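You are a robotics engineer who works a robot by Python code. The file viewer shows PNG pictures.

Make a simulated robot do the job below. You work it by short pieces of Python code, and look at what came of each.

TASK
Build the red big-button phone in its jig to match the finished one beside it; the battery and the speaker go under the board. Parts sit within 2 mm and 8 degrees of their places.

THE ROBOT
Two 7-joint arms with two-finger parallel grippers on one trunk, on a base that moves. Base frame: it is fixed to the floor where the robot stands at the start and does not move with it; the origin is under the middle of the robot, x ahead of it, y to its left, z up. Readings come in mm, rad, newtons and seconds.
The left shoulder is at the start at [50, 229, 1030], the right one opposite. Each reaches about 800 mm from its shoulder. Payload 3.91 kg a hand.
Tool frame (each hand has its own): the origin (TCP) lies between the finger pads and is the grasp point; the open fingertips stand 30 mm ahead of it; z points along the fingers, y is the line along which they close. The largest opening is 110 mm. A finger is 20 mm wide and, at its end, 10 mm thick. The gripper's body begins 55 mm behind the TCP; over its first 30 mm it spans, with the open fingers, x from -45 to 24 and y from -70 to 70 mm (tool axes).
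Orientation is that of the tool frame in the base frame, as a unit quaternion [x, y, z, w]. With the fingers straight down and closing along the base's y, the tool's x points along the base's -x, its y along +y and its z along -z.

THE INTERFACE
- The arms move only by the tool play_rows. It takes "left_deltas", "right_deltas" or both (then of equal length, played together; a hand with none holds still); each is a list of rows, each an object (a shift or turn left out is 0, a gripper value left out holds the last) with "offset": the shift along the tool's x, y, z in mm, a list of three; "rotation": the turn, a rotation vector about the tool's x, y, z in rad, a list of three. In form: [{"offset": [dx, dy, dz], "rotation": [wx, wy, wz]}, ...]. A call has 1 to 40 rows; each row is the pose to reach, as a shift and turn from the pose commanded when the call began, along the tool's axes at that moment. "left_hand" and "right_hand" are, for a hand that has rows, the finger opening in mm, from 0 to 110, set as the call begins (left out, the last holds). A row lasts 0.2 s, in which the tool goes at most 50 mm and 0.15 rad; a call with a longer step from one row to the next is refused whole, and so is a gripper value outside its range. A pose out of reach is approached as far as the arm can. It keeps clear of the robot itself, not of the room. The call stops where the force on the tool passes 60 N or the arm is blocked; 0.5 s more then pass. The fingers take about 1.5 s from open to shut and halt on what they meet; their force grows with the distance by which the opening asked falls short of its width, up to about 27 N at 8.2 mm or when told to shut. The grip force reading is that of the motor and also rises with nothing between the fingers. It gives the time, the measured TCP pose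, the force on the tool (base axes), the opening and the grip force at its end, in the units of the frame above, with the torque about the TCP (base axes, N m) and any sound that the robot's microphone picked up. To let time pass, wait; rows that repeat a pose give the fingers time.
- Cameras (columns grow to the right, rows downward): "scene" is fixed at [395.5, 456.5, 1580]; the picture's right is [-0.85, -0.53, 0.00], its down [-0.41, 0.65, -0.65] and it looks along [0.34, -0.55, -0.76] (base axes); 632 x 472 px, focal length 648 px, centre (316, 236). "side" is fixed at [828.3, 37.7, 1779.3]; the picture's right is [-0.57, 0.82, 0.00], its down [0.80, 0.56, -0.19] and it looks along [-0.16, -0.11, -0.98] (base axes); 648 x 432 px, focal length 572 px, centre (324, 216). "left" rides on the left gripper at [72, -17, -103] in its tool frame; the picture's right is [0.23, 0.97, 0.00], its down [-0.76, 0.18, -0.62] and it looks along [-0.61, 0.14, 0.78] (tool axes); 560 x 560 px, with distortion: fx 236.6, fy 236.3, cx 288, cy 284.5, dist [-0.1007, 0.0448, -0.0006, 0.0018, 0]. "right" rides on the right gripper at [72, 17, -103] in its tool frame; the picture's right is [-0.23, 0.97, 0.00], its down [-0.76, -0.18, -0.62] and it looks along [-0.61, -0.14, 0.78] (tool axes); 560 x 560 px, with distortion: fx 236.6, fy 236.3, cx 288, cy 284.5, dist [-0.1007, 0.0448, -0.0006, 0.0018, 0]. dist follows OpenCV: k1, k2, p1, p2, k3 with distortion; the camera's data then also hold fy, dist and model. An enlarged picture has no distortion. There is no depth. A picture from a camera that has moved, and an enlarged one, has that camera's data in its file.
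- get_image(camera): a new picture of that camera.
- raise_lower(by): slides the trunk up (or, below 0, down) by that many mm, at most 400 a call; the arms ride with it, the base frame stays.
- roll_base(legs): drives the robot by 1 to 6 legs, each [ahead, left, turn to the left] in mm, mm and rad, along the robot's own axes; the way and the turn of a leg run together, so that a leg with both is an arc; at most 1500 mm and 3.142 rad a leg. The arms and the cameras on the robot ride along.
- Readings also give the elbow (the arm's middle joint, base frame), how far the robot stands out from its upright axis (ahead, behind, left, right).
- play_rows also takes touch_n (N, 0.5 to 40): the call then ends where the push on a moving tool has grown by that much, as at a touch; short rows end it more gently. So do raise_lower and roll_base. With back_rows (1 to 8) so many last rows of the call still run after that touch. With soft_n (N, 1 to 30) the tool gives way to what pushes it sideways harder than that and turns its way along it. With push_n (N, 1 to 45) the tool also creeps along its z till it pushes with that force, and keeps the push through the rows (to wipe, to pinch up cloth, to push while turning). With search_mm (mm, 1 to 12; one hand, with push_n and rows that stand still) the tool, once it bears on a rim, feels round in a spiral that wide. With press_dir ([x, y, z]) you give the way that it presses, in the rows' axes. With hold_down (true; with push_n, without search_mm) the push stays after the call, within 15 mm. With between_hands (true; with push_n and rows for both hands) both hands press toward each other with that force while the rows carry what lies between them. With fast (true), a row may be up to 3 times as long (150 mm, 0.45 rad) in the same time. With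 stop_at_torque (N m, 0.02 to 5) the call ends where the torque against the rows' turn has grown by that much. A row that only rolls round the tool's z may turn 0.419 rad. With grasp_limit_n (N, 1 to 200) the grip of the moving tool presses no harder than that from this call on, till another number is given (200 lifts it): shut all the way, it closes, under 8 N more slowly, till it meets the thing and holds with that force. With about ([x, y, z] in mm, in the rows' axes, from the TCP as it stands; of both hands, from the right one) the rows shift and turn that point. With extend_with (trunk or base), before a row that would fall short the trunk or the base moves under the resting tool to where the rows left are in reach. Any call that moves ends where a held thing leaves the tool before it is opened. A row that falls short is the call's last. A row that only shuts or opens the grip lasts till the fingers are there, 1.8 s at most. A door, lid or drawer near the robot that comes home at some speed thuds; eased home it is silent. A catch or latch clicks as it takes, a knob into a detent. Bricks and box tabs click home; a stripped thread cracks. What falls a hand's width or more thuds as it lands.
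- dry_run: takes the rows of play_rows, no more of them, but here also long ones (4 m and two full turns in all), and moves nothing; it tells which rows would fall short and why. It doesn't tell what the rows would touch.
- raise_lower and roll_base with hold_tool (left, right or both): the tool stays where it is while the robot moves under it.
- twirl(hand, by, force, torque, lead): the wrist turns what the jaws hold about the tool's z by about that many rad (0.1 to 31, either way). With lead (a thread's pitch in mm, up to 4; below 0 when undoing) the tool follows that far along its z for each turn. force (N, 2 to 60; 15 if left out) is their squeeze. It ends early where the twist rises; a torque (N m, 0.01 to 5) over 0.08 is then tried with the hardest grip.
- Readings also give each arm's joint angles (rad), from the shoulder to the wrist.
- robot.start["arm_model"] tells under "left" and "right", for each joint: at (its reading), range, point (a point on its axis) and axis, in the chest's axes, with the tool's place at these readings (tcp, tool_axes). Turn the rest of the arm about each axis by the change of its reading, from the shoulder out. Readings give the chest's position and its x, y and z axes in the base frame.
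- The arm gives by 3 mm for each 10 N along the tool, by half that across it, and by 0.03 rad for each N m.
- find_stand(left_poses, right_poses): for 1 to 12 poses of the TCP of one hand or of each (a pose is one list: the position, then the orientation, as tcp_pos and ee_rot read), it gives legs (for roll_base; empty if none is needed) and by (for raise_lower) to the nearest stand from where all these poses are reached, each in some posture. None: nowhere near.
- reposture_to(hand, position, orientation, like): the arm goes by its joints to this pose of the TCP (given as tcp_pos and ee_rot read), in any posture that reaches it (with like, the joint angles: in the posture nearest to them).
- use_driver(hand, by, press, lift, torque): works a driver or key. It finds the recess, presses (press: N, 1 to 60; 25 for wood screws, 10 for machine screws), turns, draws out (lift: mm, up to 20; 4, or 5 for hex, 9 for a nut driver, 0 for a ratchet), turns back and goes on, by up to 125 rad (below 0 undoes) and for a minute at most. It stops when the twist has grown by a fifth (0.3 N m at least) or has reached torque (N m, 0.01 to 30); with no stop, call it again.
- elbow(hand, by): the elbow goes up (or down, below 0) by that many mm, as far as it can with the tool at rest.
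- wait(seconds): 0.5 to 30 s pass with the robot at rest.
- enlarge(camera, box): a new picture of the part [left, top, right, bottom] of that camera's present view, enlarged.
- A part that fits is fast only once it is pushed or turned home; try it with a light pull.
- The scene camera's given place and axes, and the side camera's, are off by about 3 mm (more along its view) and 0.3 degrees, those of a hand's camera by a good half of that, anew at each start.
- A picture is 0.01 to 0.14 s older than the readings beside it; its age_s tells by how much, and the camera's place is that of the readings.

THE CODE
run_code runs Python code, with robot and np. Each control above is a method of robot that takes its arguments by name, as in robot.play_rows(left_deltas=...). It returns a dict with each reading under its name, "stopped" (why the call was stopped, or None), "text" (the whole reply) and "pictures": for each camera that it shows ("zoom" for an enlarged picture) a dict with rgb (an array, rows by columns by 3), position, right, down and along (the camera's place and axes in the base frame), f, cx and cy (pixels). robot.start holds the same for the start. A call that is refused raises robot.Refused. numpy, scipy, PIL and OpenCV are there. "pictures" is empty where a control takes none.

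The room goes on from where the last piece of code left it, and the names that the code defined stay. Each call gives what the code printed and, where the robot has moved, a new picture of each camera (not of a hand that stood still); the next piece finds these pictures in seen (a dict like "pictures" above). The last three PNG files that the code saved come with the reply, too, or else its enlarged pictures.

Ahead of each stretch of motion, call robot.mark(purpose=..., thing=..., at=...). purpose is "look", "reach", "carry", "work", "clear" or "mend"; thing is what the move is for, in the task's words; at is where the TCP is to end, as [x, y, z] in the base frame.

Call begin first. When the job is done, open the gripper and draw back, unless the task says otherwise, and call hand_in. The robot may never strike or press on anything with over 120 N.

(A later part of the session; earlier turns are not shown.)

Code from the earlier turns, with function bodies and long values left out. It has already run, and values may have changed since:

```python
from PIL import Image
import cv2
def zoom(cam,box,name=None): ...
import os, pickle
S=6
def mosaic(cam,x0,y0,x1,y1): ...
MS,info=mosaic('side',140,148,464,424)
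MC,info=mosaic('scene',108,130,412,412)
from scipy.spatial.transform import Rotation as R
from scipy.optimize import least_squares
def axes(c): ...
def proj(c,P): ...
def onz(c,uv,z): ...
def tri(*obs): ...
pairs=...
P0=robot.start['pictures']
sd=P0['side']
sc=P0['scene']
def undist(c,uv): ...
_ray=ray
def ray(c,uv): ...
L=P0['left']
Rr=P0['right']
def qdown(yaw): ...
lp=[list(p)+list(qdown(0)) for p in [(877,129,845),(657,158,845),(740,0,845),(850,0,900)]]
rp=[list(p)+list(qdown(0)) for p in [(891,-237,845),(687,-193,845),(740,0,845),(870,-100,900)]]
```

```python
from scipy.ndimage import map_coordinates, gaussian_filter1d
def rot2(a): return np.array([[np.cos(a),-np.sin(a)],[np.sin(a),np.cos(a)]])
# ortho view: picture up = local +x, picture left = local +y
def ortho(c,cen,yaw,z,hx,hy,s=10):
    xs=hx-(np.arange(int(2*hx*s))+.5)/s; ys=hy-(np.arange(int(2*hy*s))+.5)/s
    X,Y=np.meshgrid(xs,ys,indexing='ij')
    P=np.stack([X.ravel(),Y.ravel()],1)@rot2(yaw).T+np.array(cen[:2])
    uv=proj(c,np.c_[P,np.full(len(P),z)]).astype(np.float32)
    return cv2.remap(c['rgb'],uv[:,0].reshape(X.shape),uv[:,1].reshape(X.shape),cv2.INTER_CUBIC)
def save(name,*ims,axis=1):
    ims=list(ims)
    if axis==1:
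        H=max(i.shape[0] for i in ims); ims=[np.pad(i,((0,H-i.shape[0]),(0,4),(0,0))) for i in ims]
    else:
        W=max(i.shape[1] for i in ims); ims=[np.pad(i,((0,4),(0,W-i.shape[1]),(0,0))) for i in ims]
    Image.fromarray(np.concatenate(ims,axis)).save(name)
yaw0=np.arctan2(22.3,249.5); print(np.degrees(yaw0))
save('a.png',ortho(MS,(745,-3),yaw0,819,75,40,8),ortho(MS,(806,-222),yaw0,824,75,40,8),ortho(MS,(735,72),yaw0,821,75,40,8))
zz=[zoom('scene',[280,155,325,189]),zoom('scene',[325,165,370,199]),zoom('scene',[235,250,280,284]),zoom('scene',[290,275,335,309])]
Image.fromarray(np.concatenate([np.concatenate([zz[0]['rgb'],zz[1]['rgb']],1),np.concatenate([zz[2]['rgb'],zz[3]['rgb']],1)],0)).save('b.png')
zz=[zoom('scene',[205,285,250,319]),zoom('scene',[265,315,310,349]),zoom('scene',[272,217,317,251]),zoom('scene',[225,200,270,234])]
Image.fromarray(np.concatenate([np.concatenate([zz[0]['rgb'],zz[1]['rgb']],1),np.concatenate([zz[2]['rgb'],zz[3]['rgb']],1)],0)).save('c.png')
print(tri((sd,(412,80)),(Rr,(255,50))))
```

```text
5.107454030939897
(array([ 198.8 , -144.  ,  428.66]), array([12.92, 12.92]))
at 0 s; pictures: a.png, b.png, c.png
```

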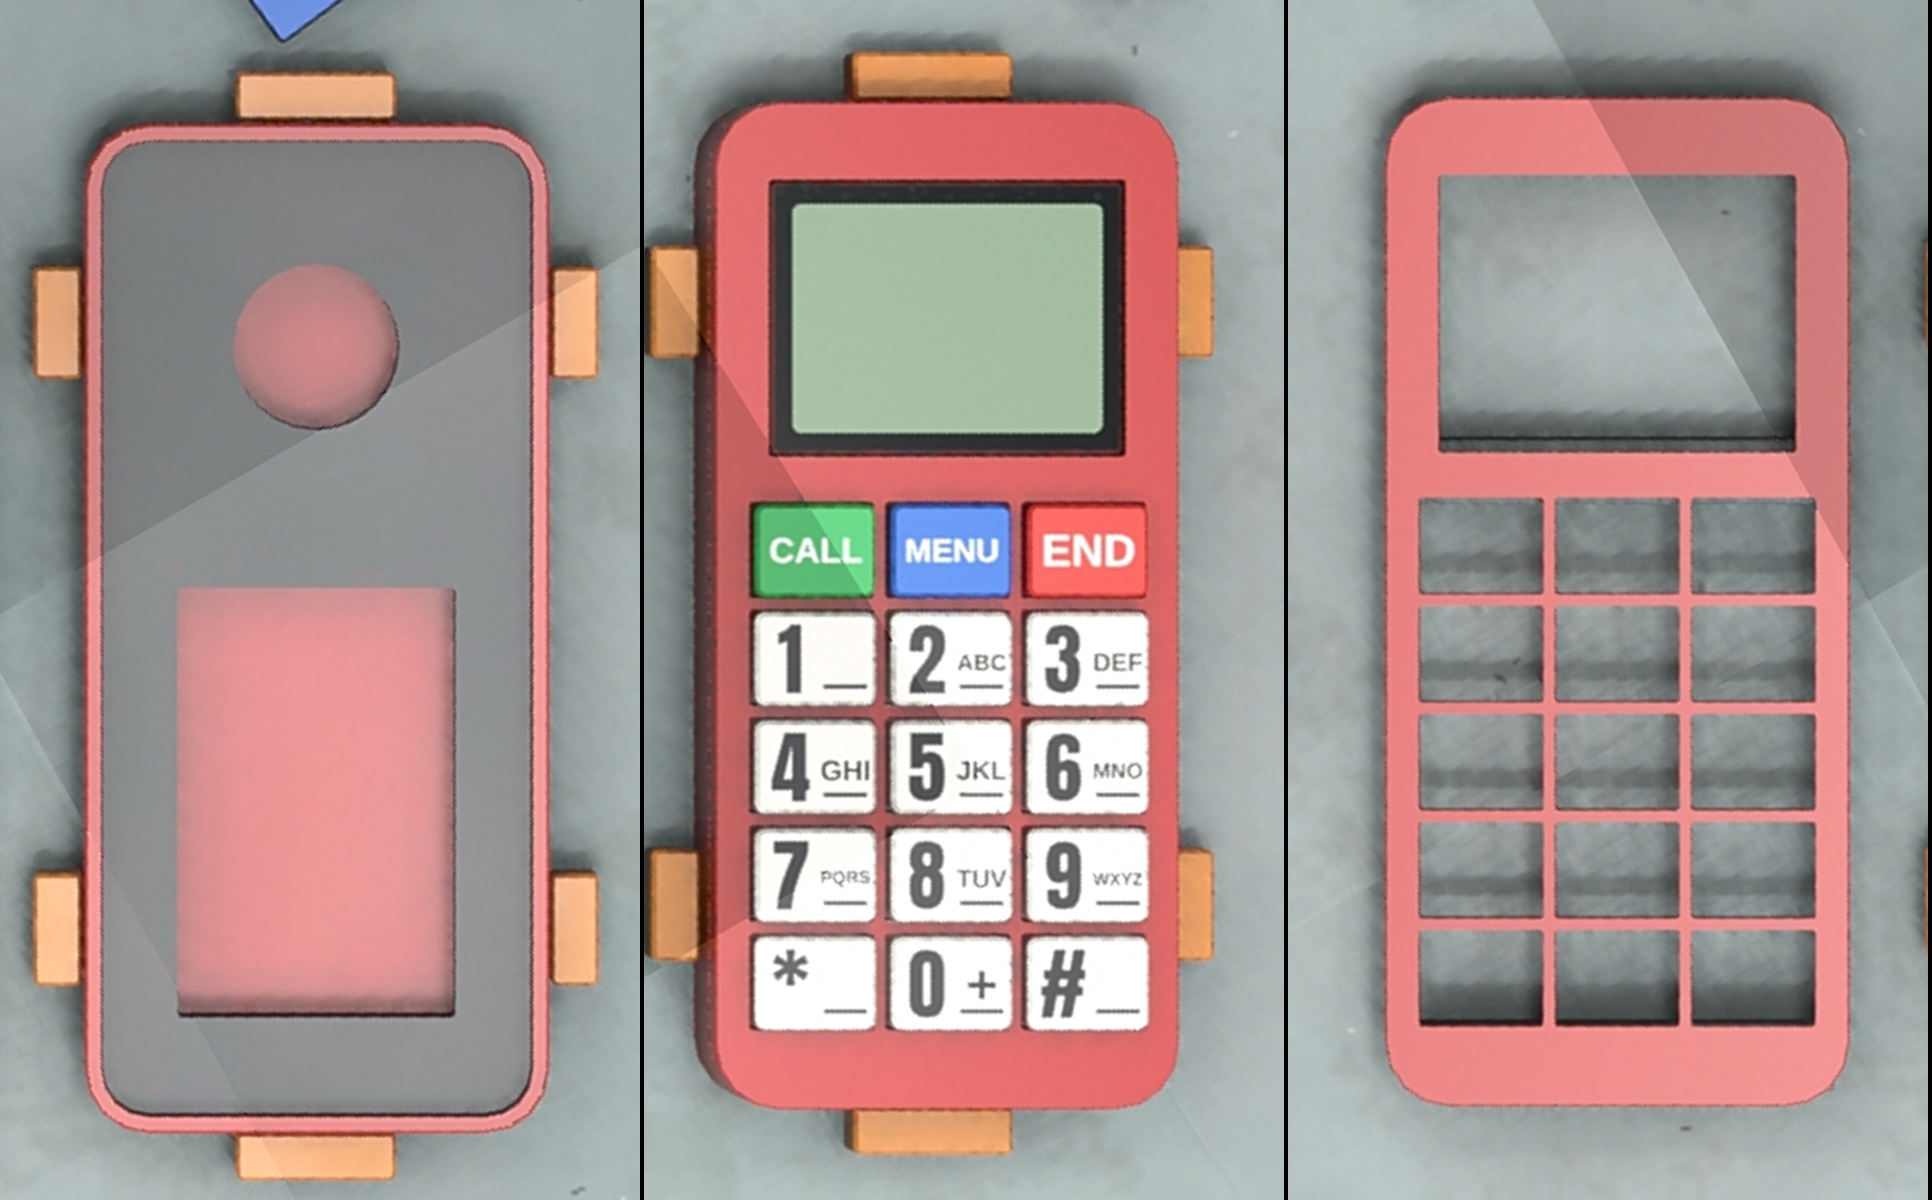

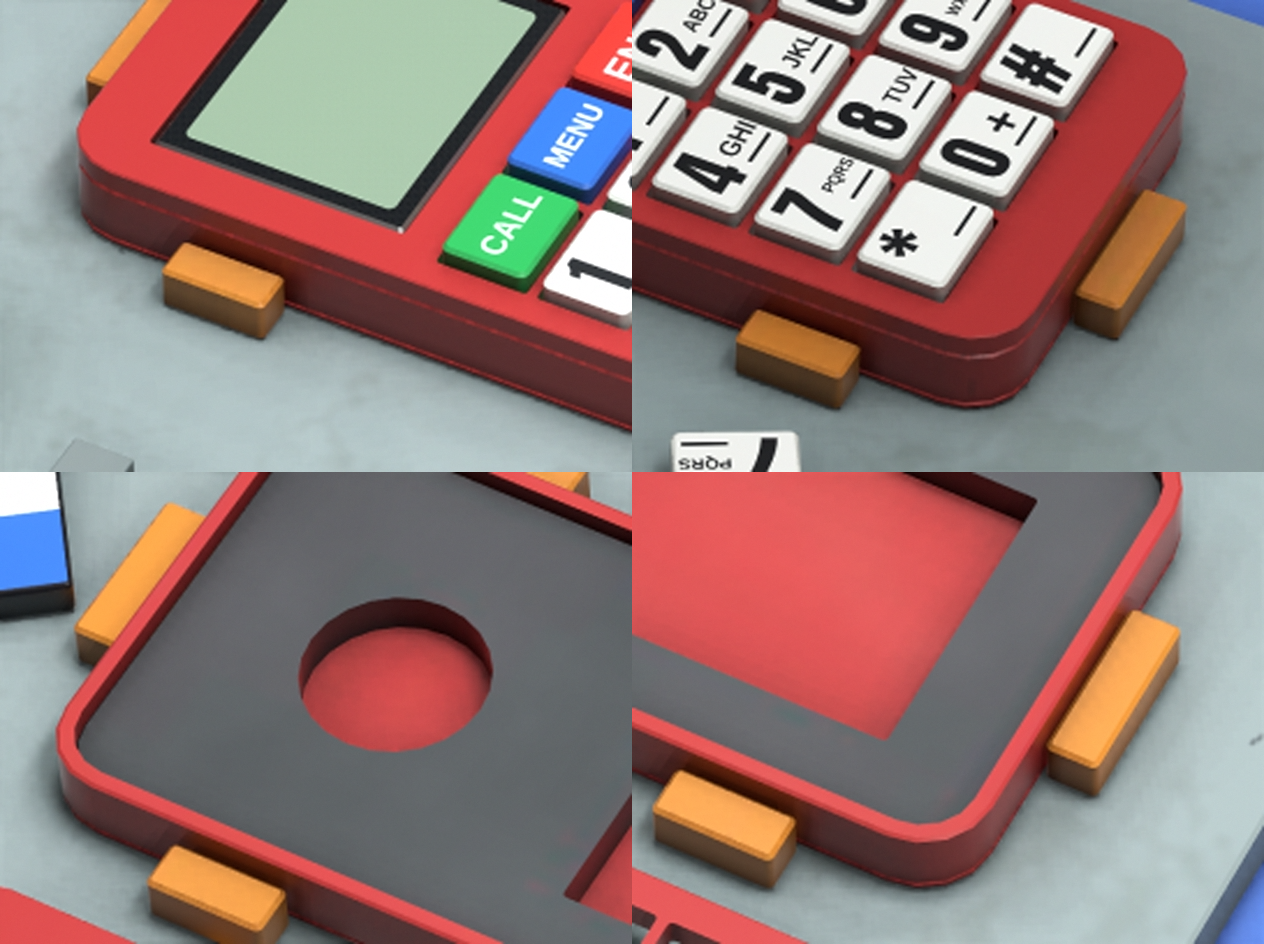

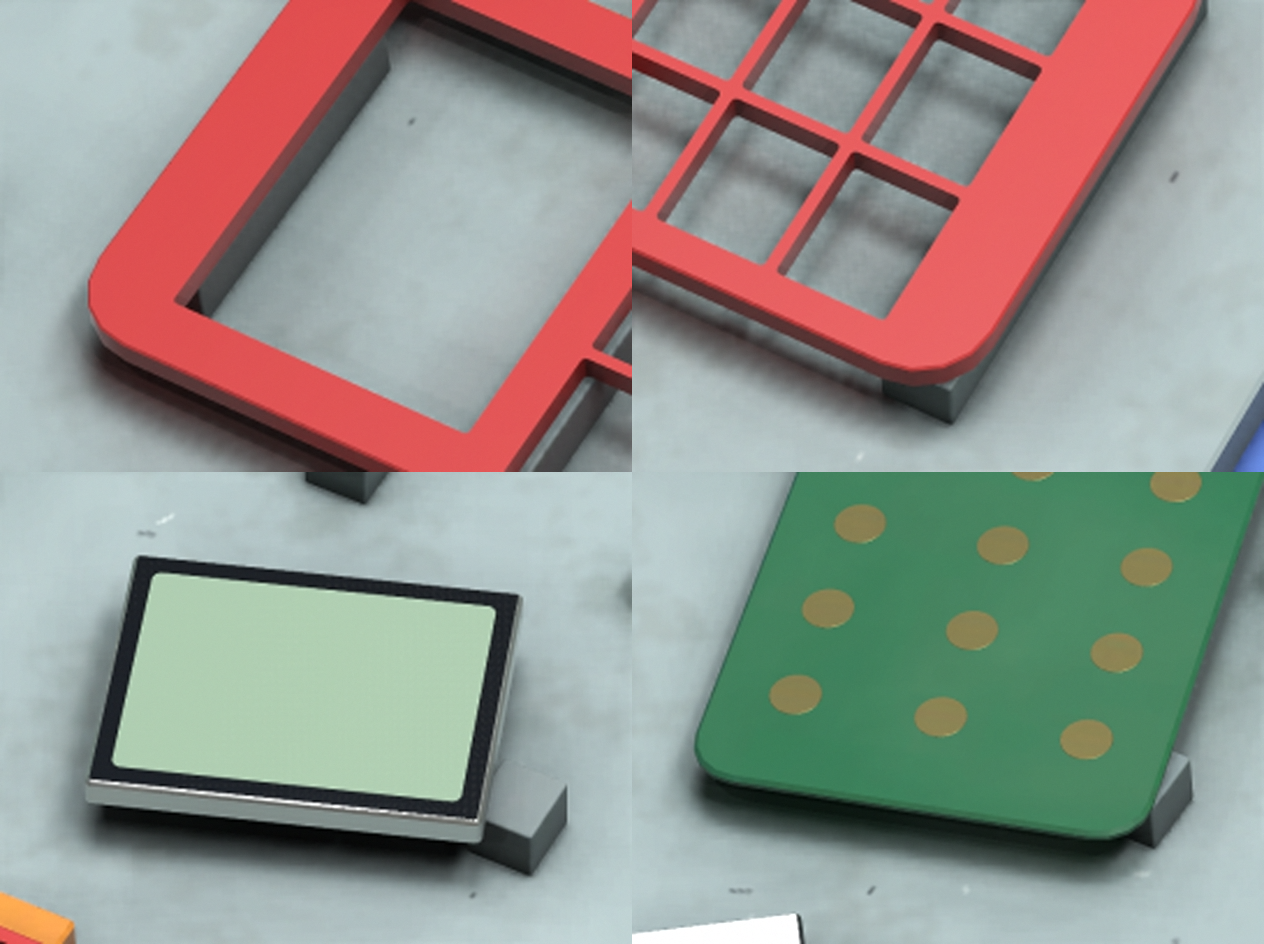

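```python
def sample(c,P):
    uv=proj(c,P); im=c['rgb'].astype(np.float32) if 'f32' not in c else c['f32']
    c['f32']=im
    return np.stack([map_coordinates(im[...,k],[uv[:,1],uv[:,0]],order=1,mode='nearest') for k in range(3)],1)
def edge_pts(c,cen,yaw,z,lx,ly,rng=1.0,trim=1.5,n=24,sides=(0,1,2,3),sig=0.12,pol=None):
    # side 0:+x 1:+y 2:-x 3:-y ; returns local (t, offset) per side
    out={}
    Rm=rot2(yaw); ds=np.arange(-rng,rng+1e-6,0.04)
    for s in sides:
        nrm=[np.array(v,float) for v in ((1,0),(0,1),(-1,0),(0,-1))][s]; tan=np.array([-nrm[1],nrm[0]])
        h=lx/2 if s%2==0 else ly/2; w=(ly/2 if s%2==0 else lx/2)-trim
        ts=np.linspace(-w,w,n*3)
        Pl=(h+ds)[None,:,None]*nrm+ts[:,None,None]*tan
        P=Pl.reshape(-1,2)@Rm.T+np.array(cen[:2])
        v=sample(c,np.c_[P,np.full(len(P),z)]).reshape(n,3,len(ds),3).mean(1)
        g=gaussian_filter1d(v,sig/0.04,axis=1,order=1,mode='nearest')
        m=np.linalg.norm(g,axis=2) if pol is None else np.maximum(0,g@np.array(pol,float))
        k=np.clip(m.argmax(1),1,len(ds)-2); i=np.arange(n)
        a,b,cc=m[i,k-1],m[i,k],m[i,k+1]; den=a-2*b+cc
        off=np.clip(np.where(np.abs(den)>1e-9,0.5*(a-cc)/np.where(den==0,1,den),0),-1,1)
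        d=ds[k]+off*0.04
        pl=(h+d)[:,None]*nrm+ts.reshape(n,3).mean(1)[:,None]*tan
        out[s]=(pl@Rm.T+np.array(cen[:2]),b)
    return out
def fit_rect(c,cen,yaw,z,lx,ly,fix=False,it=3,rng=1.2,**kw):
    p=np.array([cen[0],cen[1],yaw,lx,ly],float)
    for j in range(it):
        E=edge_pts(c,p[:2],p[2],z,p[3],p[4],rng=rng if j<it-1 else min(rng,0.6),**kw)
        def res(q):
            r=[]
            for s,(P,b) in E.items():
                l=(P-q[:2])@rot2(q[2])
                r.append([l[:,0]-q[3]/2,l[:,1]-q[4]/2,-l[:,0]-q[3]/2,-l[:,1]-q[4]/2][s])
            r.append((q[3:]-[lx,ly])*(100 if fix else 1e-3)); r.append((q[:2]-p[:2])*1e-3)
            return np.concatenate(r)
        sol=least_squares(res,p,loss='soft_l1',f_scale=0.05); p=sol.x
    return p,np.median(np.abs(sol.fun[:-4]))
def show(n,r): p,e=r; print(f'{n:10s} c=({p[0]:.2f},{p[1]:.2f}) yaw={np.degrees(p[2]):.2f} size={p[3]:.2f}x{p[4]:.2f} e={e:.3f}'); return p
def loc(cen,yaw,x,y): return np.array(cen[:2])+rot2(yaw)@np.array([x,y])
sh=show('shell out',fit_rect(MS,loc((745,-3),yaw0,-3.6,0.4),yaw0,820,126,58,trim=30 if 0 else 12,rng=0.7))
show('shell in',fit_rect(MS,sh[:2],yaw0,820,122,54,trim=12,rng=0.6,pol=(1,-.5,-.5)))
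pk=show('pocket',fit_rect(MS,loc(sh,yaw0,-21.7,0),yaw0,817.6,53.4,34.7,pol=(-1,.3,.3)))
print((pk[:2]-sh[:2])@rot2(yaw0))
cv=show('cover',fit_rect(MS,loc((735,72),yaw0,-0.2,-1.3),yaw0,821,126,58,trim=10,pol=(-1,1,1)))
w=show('window',fit_rect(MS,loc(cv,yaw0,36,0),yaw0,821,34.5,44.5,pol=(1,-.5,-.5))); print((w[:2]-cv[:2])@rot2(cv[2]))
for i in range(5):
    for j in range(3):
        w=show(f'hole{i}{j}',fit_rect(MS,loc(cv,yaw0,7-13.5*i,17-17*j),yaw0,821,12,15.5,rng=.6,pol=(1,-.5,-.5))); print('   ',(w[:2]-cv[:2])@rot2(cv[2]))
def corners_init(pts,z):
    P=np.array([onz(MS,p,z)[:2] for p in pts]); return P
b=corners_init([(594,834),(781,882)],820.4); by=np.arctan2(*(b[0]-b[1])[::-1])
bc=loc(onz(MS,(671,918),820.4),by,20,0)
bd=show('board',fit_rect(MS,bc,by,820.4,121.4,53.4,trim=10,pol=(1,1,1)))
print((onz(MS,(671,918),820.4)[:2]-bd[:2])@rot2(bd[2]))
P=corners_init([(857,999),(1045,978),(1059,1099),(870,1122)],816.4); bt=show('battery',fit_rect(MS,P.mean(0),np.arctan2(*(P[1]-P[0])[::-1]),816.4,52.5,33.6))
P=corners_init([(854,594),(970,615),(941,766),(825,745)],822.3); sr=show('screen',fit_rect(MS,P.mean(0),np.arctan2(*(P[1]-P[0])[::-1]),822.3,33.3,43.3))
save('a.png',ortho(MS,bd,bd[2],820.4,66,32,8),ortho(MS,bt,bt[2],816.4,32,22,8),ortho(MS,sr,sr[2],822.3,22,27,8),ortho(MC,sr,sr[2],822.3,22,27,8))
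```

```text
shell out  c=(741.12,-2.94) yaw=5.09 size=126.07x57.31 e=0.031
shell in   c=(741.49,-2.91) yaw=5.10 size=121.75x53.75 e=0.006
pocket     c=(719.85,-4.67) yaw=5.10 size=53.19x34.47 e=0.010
[-21.34   0.17]
cover      c=(734.95,70.83) yaw=5.10 size=126.45x58.31 e=0.014
window     c=(770.78,74.01) yaw=5.09 size=34.65x44.61 e=0.012
[35.97 -0.01]
hole00     c=(740.34,88.37) yaw=5.12 size=12.04x15.48 e=0.012
    [ 6.93 16.99]
hole01     c=(741.85,71.42) yaw=5.13 size=12.03x15.50 e=0.009
    [ 6.93 -0.02]
hole02     c=(743.37,54.50) yaw=5.11 size=12.02x15.48 e=0.012
    [  6.93 -17.01]
hole10     c=(726.89,87.17) yaw=5.07 size=12.06x15.49 e=0.013
    [-6.57 16.99]
hole11     c=(728.41,70.23) yaw=4.99 size=12.05x15.51 e=0.013
    [-6.57 -0.02]
hole12     c=(729.92,53.30) yaw=5.00 size=12.04x15.50 e=0.015
    [ -6.57 -17.02]
hole20     c=(713.44,85.96) yaw=5.08 size=12.04x15.50 e=0.014
    [-20.08  16.99]
hole21     c=(714.96,69.04) yaw=5.08 size=12.02x15.51 e=0.014
    [-20.07  -0.01]
hole22     c=(716.47,52.10) yaw=5.02 size=12.01x15.49 e=0.013
    [-20.07 -17.01]
hole30     c=(699.99,84.77) yaw=5.00 size=12.04x15.49 e=0.014
    [-33.58  16.99]
hole31     c=(701.50,67.83) yaw=5.12 size=12.02x15.50 e=0.013
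    [-33.58  -0.01]
hole32     c=(703.02,50.90) yaw=5.00 size=12.02x15.49 e=0.011
    [-33.58 -17.01]
hole40     c=(686.56,83.57) yaw=4.97 size=11.98x15.47 e=0.014
    [-47.07  16.99]
hole41     c=(688.07,66.63) yaw=5.02 size=11.97x15.47 e=0.015
    [-47.07  -0.01]
hole42     c=(689.56,49.69) yaw=5.02 size=12.00x15.47 e=0.019
    [-47.09 -17.02]
board      c=(867.76,-104.51) yaw=-69.23 size=121.12x54.66 e=0.020
[-19.95  -0.67]
battery    c=(843.89,-0.68) yaw=131.69 size=52.06x33.13 e=0.014
screen     c=(770.52,-73.17) yaw=114.62 size=33.11x43.12 e=0.011
at 0 s; pictures: a.png
```

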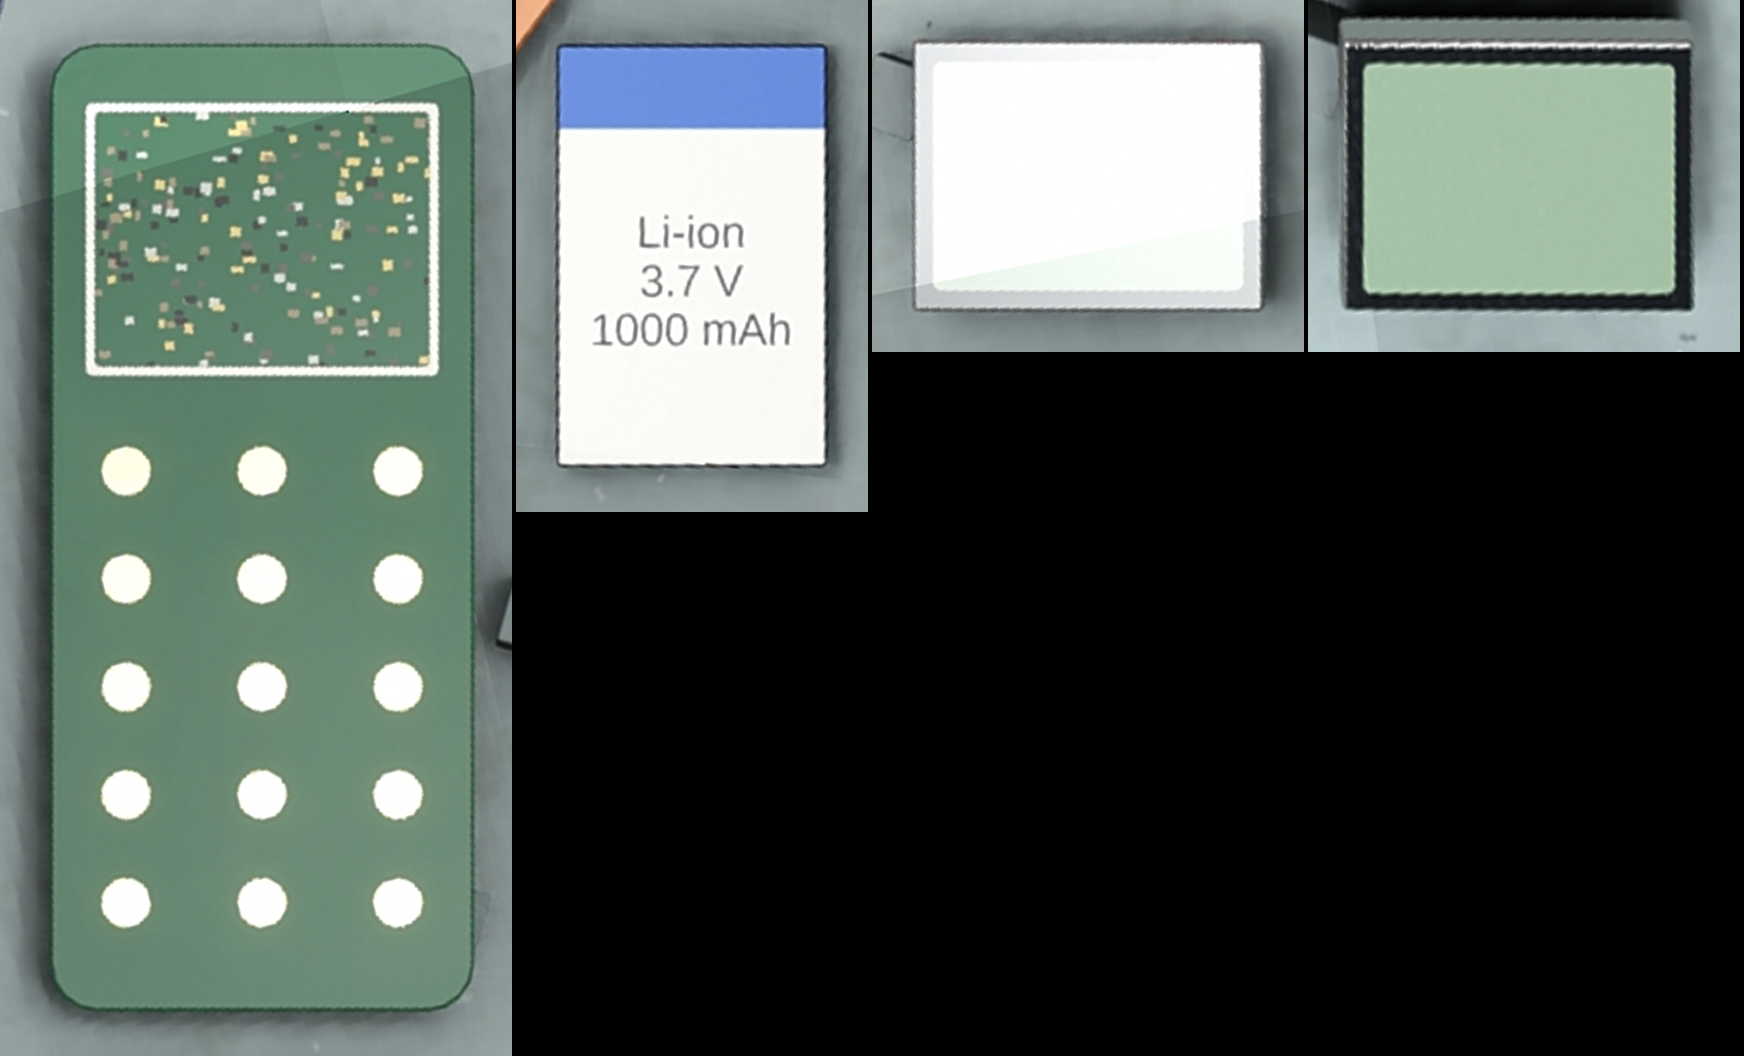

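```python
# key centre in MS and a pixel direction along the text's reading direction
kinit={'END':((729,211),(-45,-13)),'MENU':((1013,397),(-8,-45)),'2':((1093,453),(36,30)),'7':((645,458),(0,45)),'4':((173,702),(-14,-43)),'CALL':((242,815),(-45,-13)),
'#':((1121,1133),(-28,36)),'3':((1096,1239),(-28,36)),'0':((1320,1194),(29,36)),'8':((1277,1432),(32,-32)),'5':((1450,1316),(15,43)),'*':((1560,1226),(30,34)),
'1':((1560,1052),(40,20)),'9':((1730,1059),(40,24)),'6':((1809,825),(0,-45))}
KEY={}; ims=[]
for k,(p,d) in kinit.items():
    a=onz(MS,p,816.7); b=onz(MS,np.array(p)+np.array(d)*.5,816.7)
    yw=np.arctan2(b[1]-a[1],b[0]-a[0])+np.pi/2
    r=fit_rect(MS,a,yw,816.7,11.5,15,rng=1.0,trim=2,it=4,n=12,pol=(-1,-1,-1) if len(k)==1 else None)
    KEY[k]=show(k,r); ims.append(ortho(MS,KEY[k],KEY[k][2],816.7,10,11,12))
save('a.png',np.concatenate(ims[:5],1),np.concatenate(ims[5:10],1),np.concatenate(ims[10:],1),axis=0)
def fit_circle(c,cen,z,r,rng=1.0,pol=None,a0=0,a1=2*np.pi,it=3,fix=False):
    p=np.array([cen[0],cen[1],r],float); ds=np.arange(-rng,rng+1e-6,0.04)
    for _ in range(it):
        th=np.linspace(a0,a1,90,endpoint=False); U=np.stack([np.cos(th),np.sin(th)],1)
        P=(p[:2]+(p[2]+ds)[None,:,None]*U[:,None,:]).reshape(-1,2)
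        v=sample(c,np.c_[P,np.full(len(P),z)]).reshape(len(th),len(ds),3)
        g=gaussian_filter1d(v,3,axis=1,order=1,mode='nearest')
        m=np.linalg.norm(g,axis=2) if pol is None else g@np.array(pol,float)
        Q=p[:2]+(p[2]+ds[m.argmax(1)])[:,None]*U
        s=least_squares(lambda q:np.r_[np.linalg.norm(Q-q[:2],axis=1)-q[2],(q[2]-r)*(100 if fix else 0)],p,loss='soft_l1',f_scale=.05); p=s.x
    return p,np.median(np.abs(s.fun))
sp0=onz(MS,(1579,945),815.8)
print('spk dot',fit_circle(MS,sp0,815.8,3.6,pol=(-1,-1,-1)),'ring in',fit_circle(MS,sp0,815.8,8.3,pol=(1,1,1)),'out',fit_circle(MS,sp0,815.8,9.8,pol=(-1,-1,-1)))
hp=fit_circle(MS,loc(sh,yaw0,35,0),817.6,10.3,pol=(-1,.3,.3)); print('hole',hp,(hp[0][:2]-sh[:2])@rot2(yaw0))
save('b.png',ortho(MS,sp0,0,815.8,14,14,16),ortho(MC,sp0,0,815.8,14,14,16))
```

```text
END        c=(687.59,-193.01) yaw=15.67 size=11.16x14.60 e=0.033
MENU       c=(685.07,-94.12) yaw=-43.56 size=10.57x14.15 e=0.025
2          c=(685.46,-65.85) yaw=173.36 size=11.41x14.85 e=0.030
7          c=(759.75,-169.88) yaw=124.10 size=11.28x14.82 e=0.033
4          c=(891.89,-237.34) yaw=-34.46 size=11.38x14.91 e=0.023
CALL       c=(905.98,-201.47) yaw=17.28 size=11.14x16.36 e=0.020
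#          c=(836.64,49.32) yaw=87.18 size=11.23x14.77 e=0.031
3          c=(863.58,59.82) yaw=84.52 size=11.33x14.87 e=0.042
0          c=(818.86,103.17) yaw=165.33 size=11.32x14.81 e=0.039
8          c=(877.15,129.06) yaw=259.51 size=11.36x14.84 e=0.038
5          c=(825.18,150.37) yaw=143.09 size=11.36x14.87 e=0.022
*          c=(788.28,161.74) yaw=165.93 size=11.34x14.88 e=0.036
1          c=(749.30,135.99) yaw=187.69 size=11.35x14.80 e=0.037
9          c=(724.13,175.37) yaw=184.29 size=11.39x14.88 e=0.026
6          c=(657.28,158.44) yaw=-56.75 size=11.41x14.85 e=0.022
spk dot (array([721.94, 124.35,   3.54]), np.float64(0.038941613992307555)) ring in (array([721.96, 124.36,   7.92]), np.float64(0.03670779371979993)) out (array([721.99, 124.35,   9.53]), np.float64(0.036284359819942935))
hole (array([776.53,   0.36,  10.15]), np.float64(0.039059163925470486)) [35.57  0.13]
at 0 s; pictures: a.png, b.png
```

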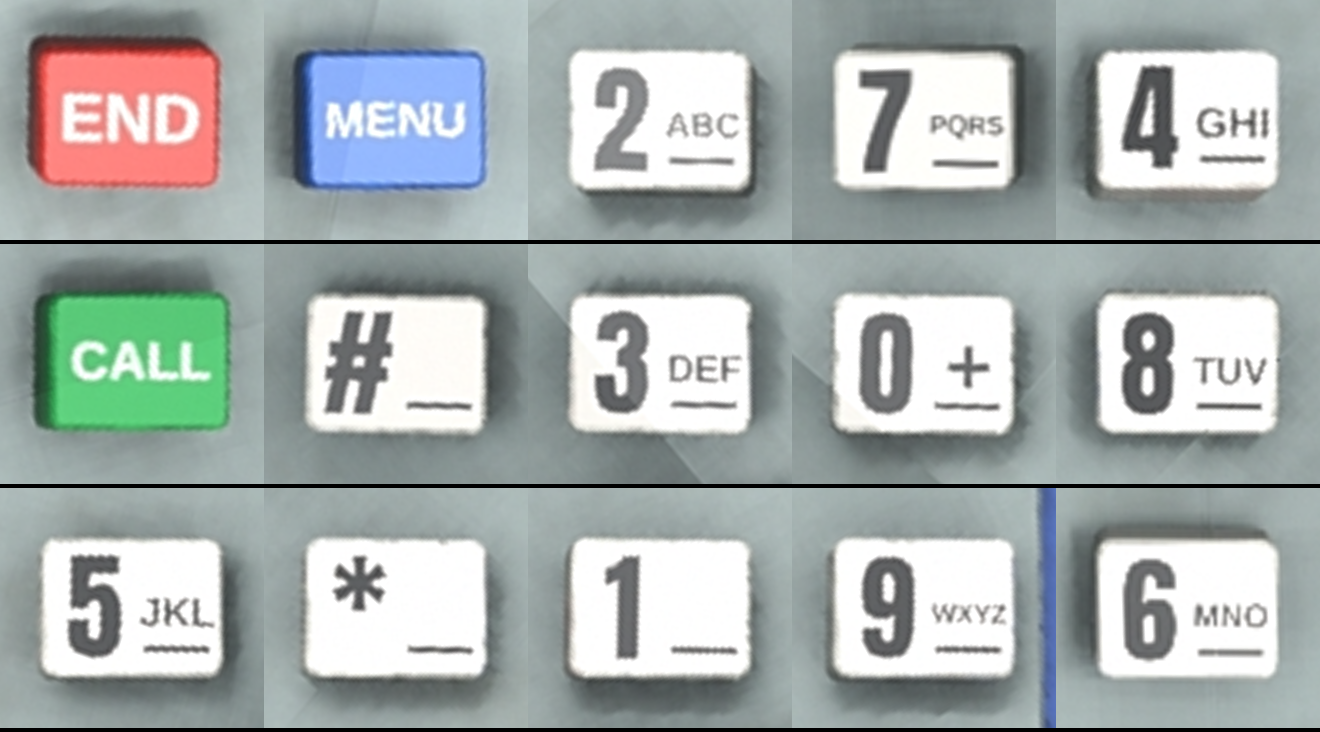

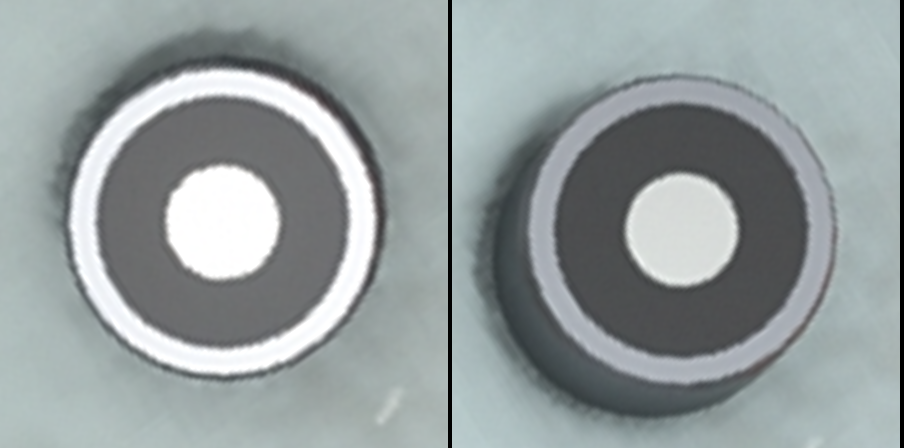

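```python
robot.mark(purpose='reach',thing='speaker',at=[734,159,1054])
r=robot.roll_base(legs=[[320,0,0]])
print(r['text'])
last=r
```

```text
clock: 2.4
left_tcp_pos: [734.5, 154.0, 1055.4]
left_ee_rot: [0.003, 1.0, 0.0, 0.0]
left_force: [-0.2, 0.7, -0.7]
left_torque: [-0.02, 0.0, -0.01]
left_finger_gap: 110.0
left_gripper_force: 0.0
left_joint angles: [1.866, 0.648, -1.251, 1.723, -1.234, 2.011, -1.951]
left_elbow: [619.1, 397.1, 1109.9]
right_tcp_pos: [718.2, -120.5, 1142.2]
right_ee_rot: [0.004, 1.0, 0.001, 0.001]
right_force: [0.4, 0.2, 0.5]
right_torque: [0.02, 0.01, 0.01]
right_finger_gap: 110.1
right_gripper_force: 0.0
right_joint angles: [2.185, 0.489, -1.424, 1.489, -1.018, 2.011, -1.97]
right_elbow: [596.9, -356.1, 1198.0]
trunk travel left (down, up): [-250.0, 253.0]
robot x, y, heading: [319.7, 0.3, -0.002]
stands out: [459.0, 295.0, 470.0, 423.0]
chest position: [319.8, -1.7, 1028.5]
chest axes: [[1.0, -0.0062, -0.0003], [0.0062, 1.0, 0.0], [0.0003, 0.0, 1.0]]
at 2 s; pictures: scene, right, left, side
```

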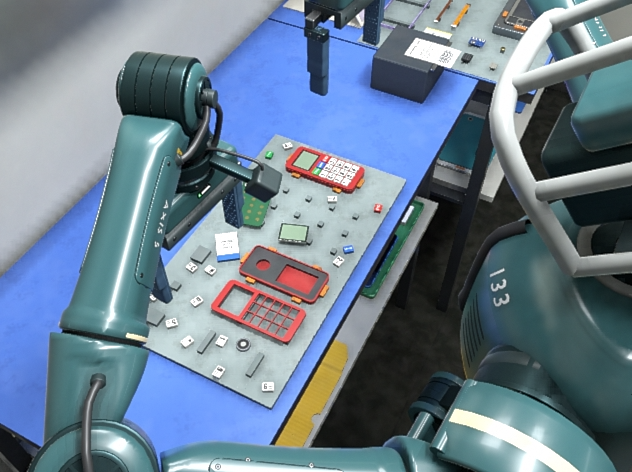

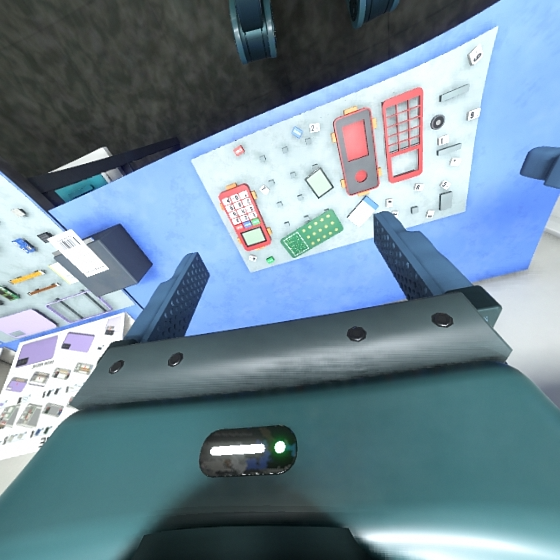

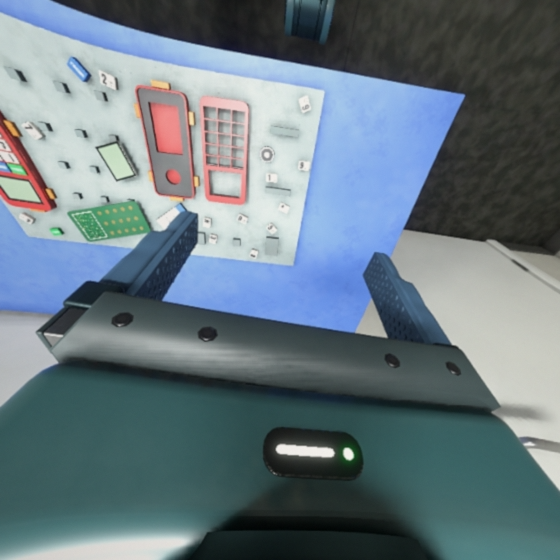

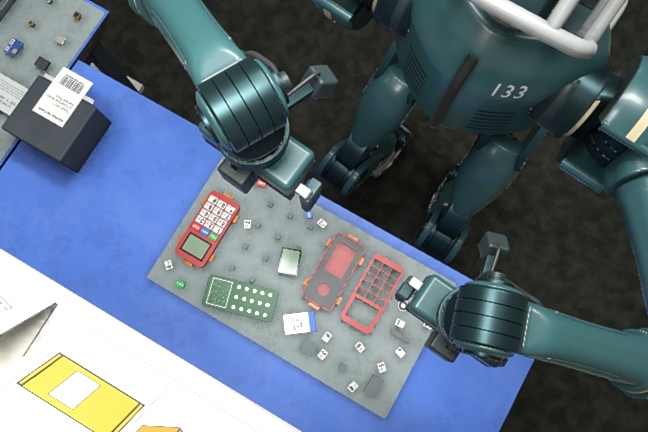

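```python
def pose(r,h): return np.array(r[h+'_tcp_pos'],float),R.from_quat(r[h+'_ee_rot']).as_matrix()
for h in ('left','right'):
    for rr,pp in ((robot.start,robot.start['pictures']),(last,seen)):
        p,Rm=pose(rr,h); c=pp[h]
        print(h,(c['position']-p)@Rm, np.round(axes(c)@Rm,4).tolist())
print(last['left_tcp_pos'],last['left_ee_rot'],type(last['left_ee_rot']))
a=zoom('left',[130,190,230,290]); b=zoom('left',[340,230,440,330]); c=zoom('left',[130,70,330,270])
print({k:v for k,v in a.items() if k!='rgb'})
save('a.png',a['rgb'],b['rgb'],c['rgb'])
a=zoom('right',[140,230,240,330]); b=zoom('right',[350,190,450,290]); c=zoom('right',[290,50,490,250])
save('b.png',a['rgb'],b['rgb'],c['rgb'])
a=zoom('scene',[280,0,400,100]); b=zoom('scene',[200,150,300,240])
save('c.png',a['rgb'],b['rgb'])
```

```text
left [  74.4  -17.5 -102.2] [[0.2291, 0.9734, 0.0003], [-0.7612, 0.1793, -0.6233], [-0.6068, 0.1426, 0.782]]
left [  73.9   -16.44 -102.3 ] [[0.2268, 0.9739, 0.0015], [-0.7623, 0.1785, -0.6222], [-0.6062, 0.14, 0.7829]]
right [  72.53   16.56 -102.87] [[-0.2283, 0.9736, 0.0008], [-0.7604, -0.1777, -0.6247], [-0.6081, -0.1432, 0.7809]]
right [  72.12   15.33 -103.61] [[-0.2267, 0.974, 0.0006], [-0.7633, -0.1773, -0.6212], [-0.6049, -0.1413, 0.7837]]
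[734.5, 154.0, 1055.4] [0.003, 1.0, 0.0, 0.0] <class 'list'>
{'position': array([ 660.5,  138. , 1157.7]), 'right': array([-0.22,  0.98, -0.  ]), 'down': array([0.76, 0.17, 0.62]), 'along': array([ 0.61,  0.14, -0.78]), 'f': 1225.2, 'cx': 862.4, 'cy': 522.4, 'age_s': 0.026}
at 2 s; pictures: a.png, b.png, c.png
```

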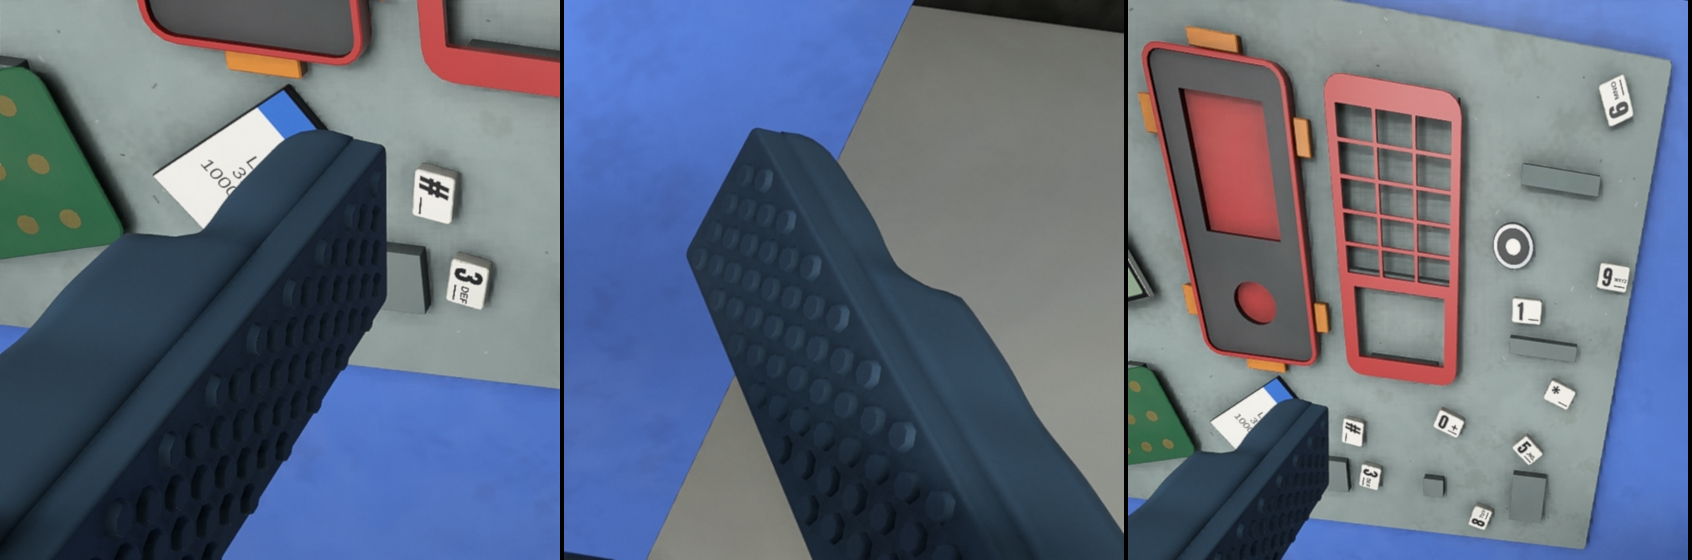

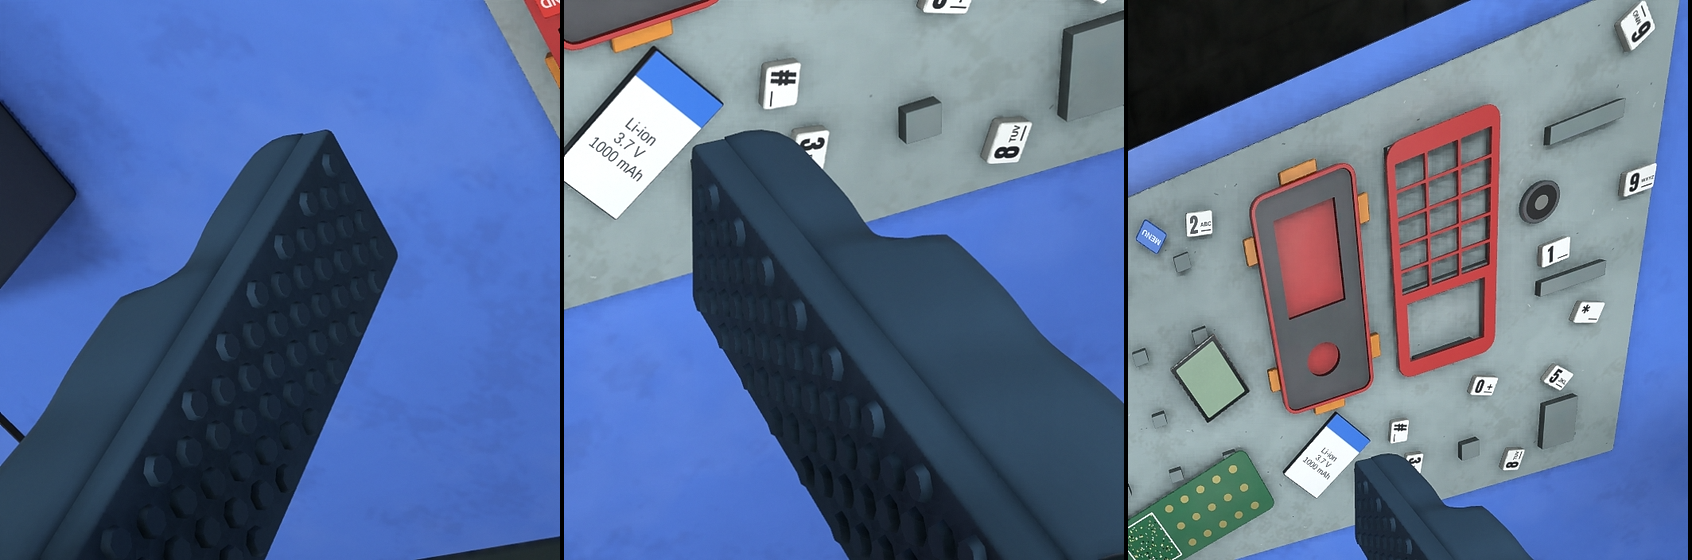

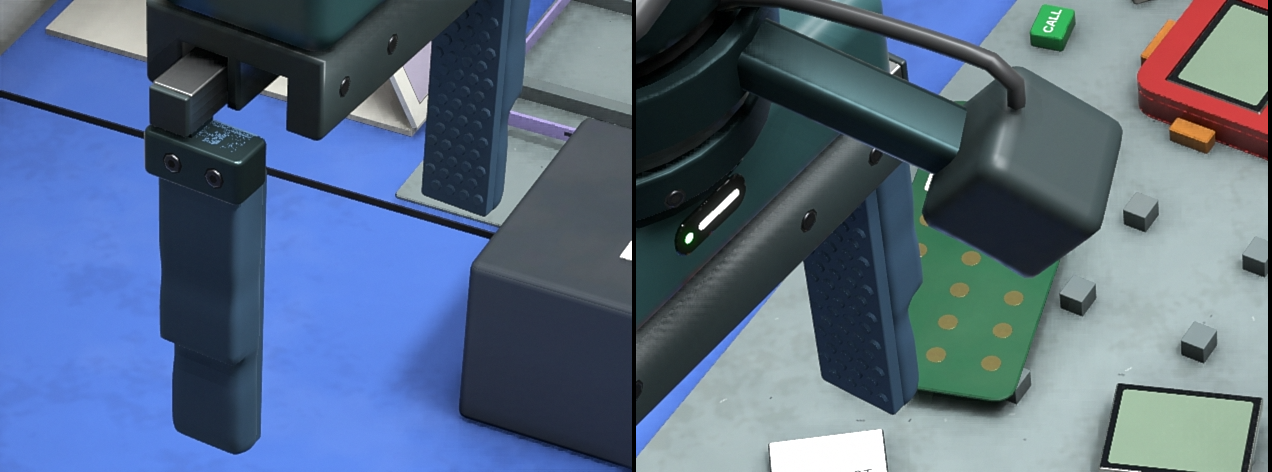

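```python
import time
def hmosaic(cam,box,zoomf=5.0,F=None):
    # blended, undistorted mosaic of a camera's raw-pixel box
    raw=robot.start['pictures'][cam]; H,W=raw['rgb'].shape[:2]
    x0,y0,x1,y1=[float(v) for v in box]; x0=max(0,x0); y0=max(0,y0); x1=min(W,x1); y1=min(H,y1)
    bw,bh=round(W/zoomf),round(H/zoomf); ov=10
    def grid(a,b,w,M):
        if b-a<=w: m=min(max(0,(a+b-w)/2),M-w); return [round(m)]
        n=int(np.ceil((b-a-w)/(w-ov)))+1; return np.floor(np.linspace(a,b-w,n))
    T=[robot.enlarge(camera=cam,box=[float(x),float(y),float(x+bw),float(y+bh)])['pictures']['zoom'] for y in grid(y0,y1,bh,H) for x in grid(x0,x1,bw,W)]
    F=F or raw['f']*zoomf
    ex=np.array([[-t['cx']/t['f'],-t['cy']/t['f'],(W-t['cx'])/t['f'],(H-t['cy'])/t['f']] for t in T])
    CX=-ex[:,0].min()*F; CY=-ex[:,1].min()*F; w=int(ex[:,2].max()*F+CX); h=int(ex[:,3].max()*F+CY)
    acc=np.zeros((h,w,3),np.float32); wt=np.zeros((h,w),np.float32)
    wx=np.minimum(np.arange(W),np.arange(W)[::-1]); wy=np.minimum(np.arange(H),np.arange(H)[::-1])
    Wm=(np.clip(np.minimum(wx[None,:],wy[:,None])/45.,0,1)**2).astype(np.float32)
    for t in T:
        s=F/t['f']; M=np.array([[s,0,(CX-.5)-s*(t['cx']-.5)],[0,s,(CY-.5)-s*(t['cy']-.5)]])
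        m=cv2.warpAffine(Wm,M,(w,h)); acc+=cv2.warpAffine(t['rgb'].astype(np.float32),M,(w,h),flags=cv2.INTER_CUBIC,borderMode=cv2.BORDER_REPLICATE)*m[...,None]; wt+=m
    out=np.clip(acc/np.maximum(wt,1e-6)[...,None],0,255).astype(np.uint8)
    t=T[0]
    return dict(rgb=out,valid=wt>1e-3,f=F,cx=CX,cy=CY,position=np.array(t['position'],float),right=t['right'],down=t['down'],along=t['along'],pos0=np.array(t['position'],float),A0=axes(t),cam=cam)
t0=time.time()
VL=hmosaic('left',[0,30,335,275]); VR=hmosaic('right',[185,20,505,275])
print(time.time()-t0,VL['rgb'].shape,VR['rgb'].shape)
FL=hmosaic('left',[120,190,450,340]); FR=hmosaic('right',[120,190,450,340])
for v,h in ((VL,'left'),(VR,'right'),(FL,'left'),(FR,'right')): v['tcp']=pose(last,h)
save('a.png',FL['rgb'],FR['rgb'],axis=0)
save('b.png',ortho(VL,(785,-40),yaw0,817,135,240,3),ortho(VR,(785,-40),yaw0,817,135,240,3),axis=0)
print([ (v['f'],v['cx'],v['cy'],v['rgb'].shape) for v in (FL,FR)])
```

```text
37.67192316055298 (1308, 1774, 3) (1355, 1700, 3)
[(1183.0, np.float64(888.0347698783053), np.float64(506.2577545978589), (805, 1734, 3)), (1183.0, np.float64(888.0347698783053), np.float64(506.2577545978589), (805, 1734, 3))]
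at 2 s; pictures: a.png, b.png
```

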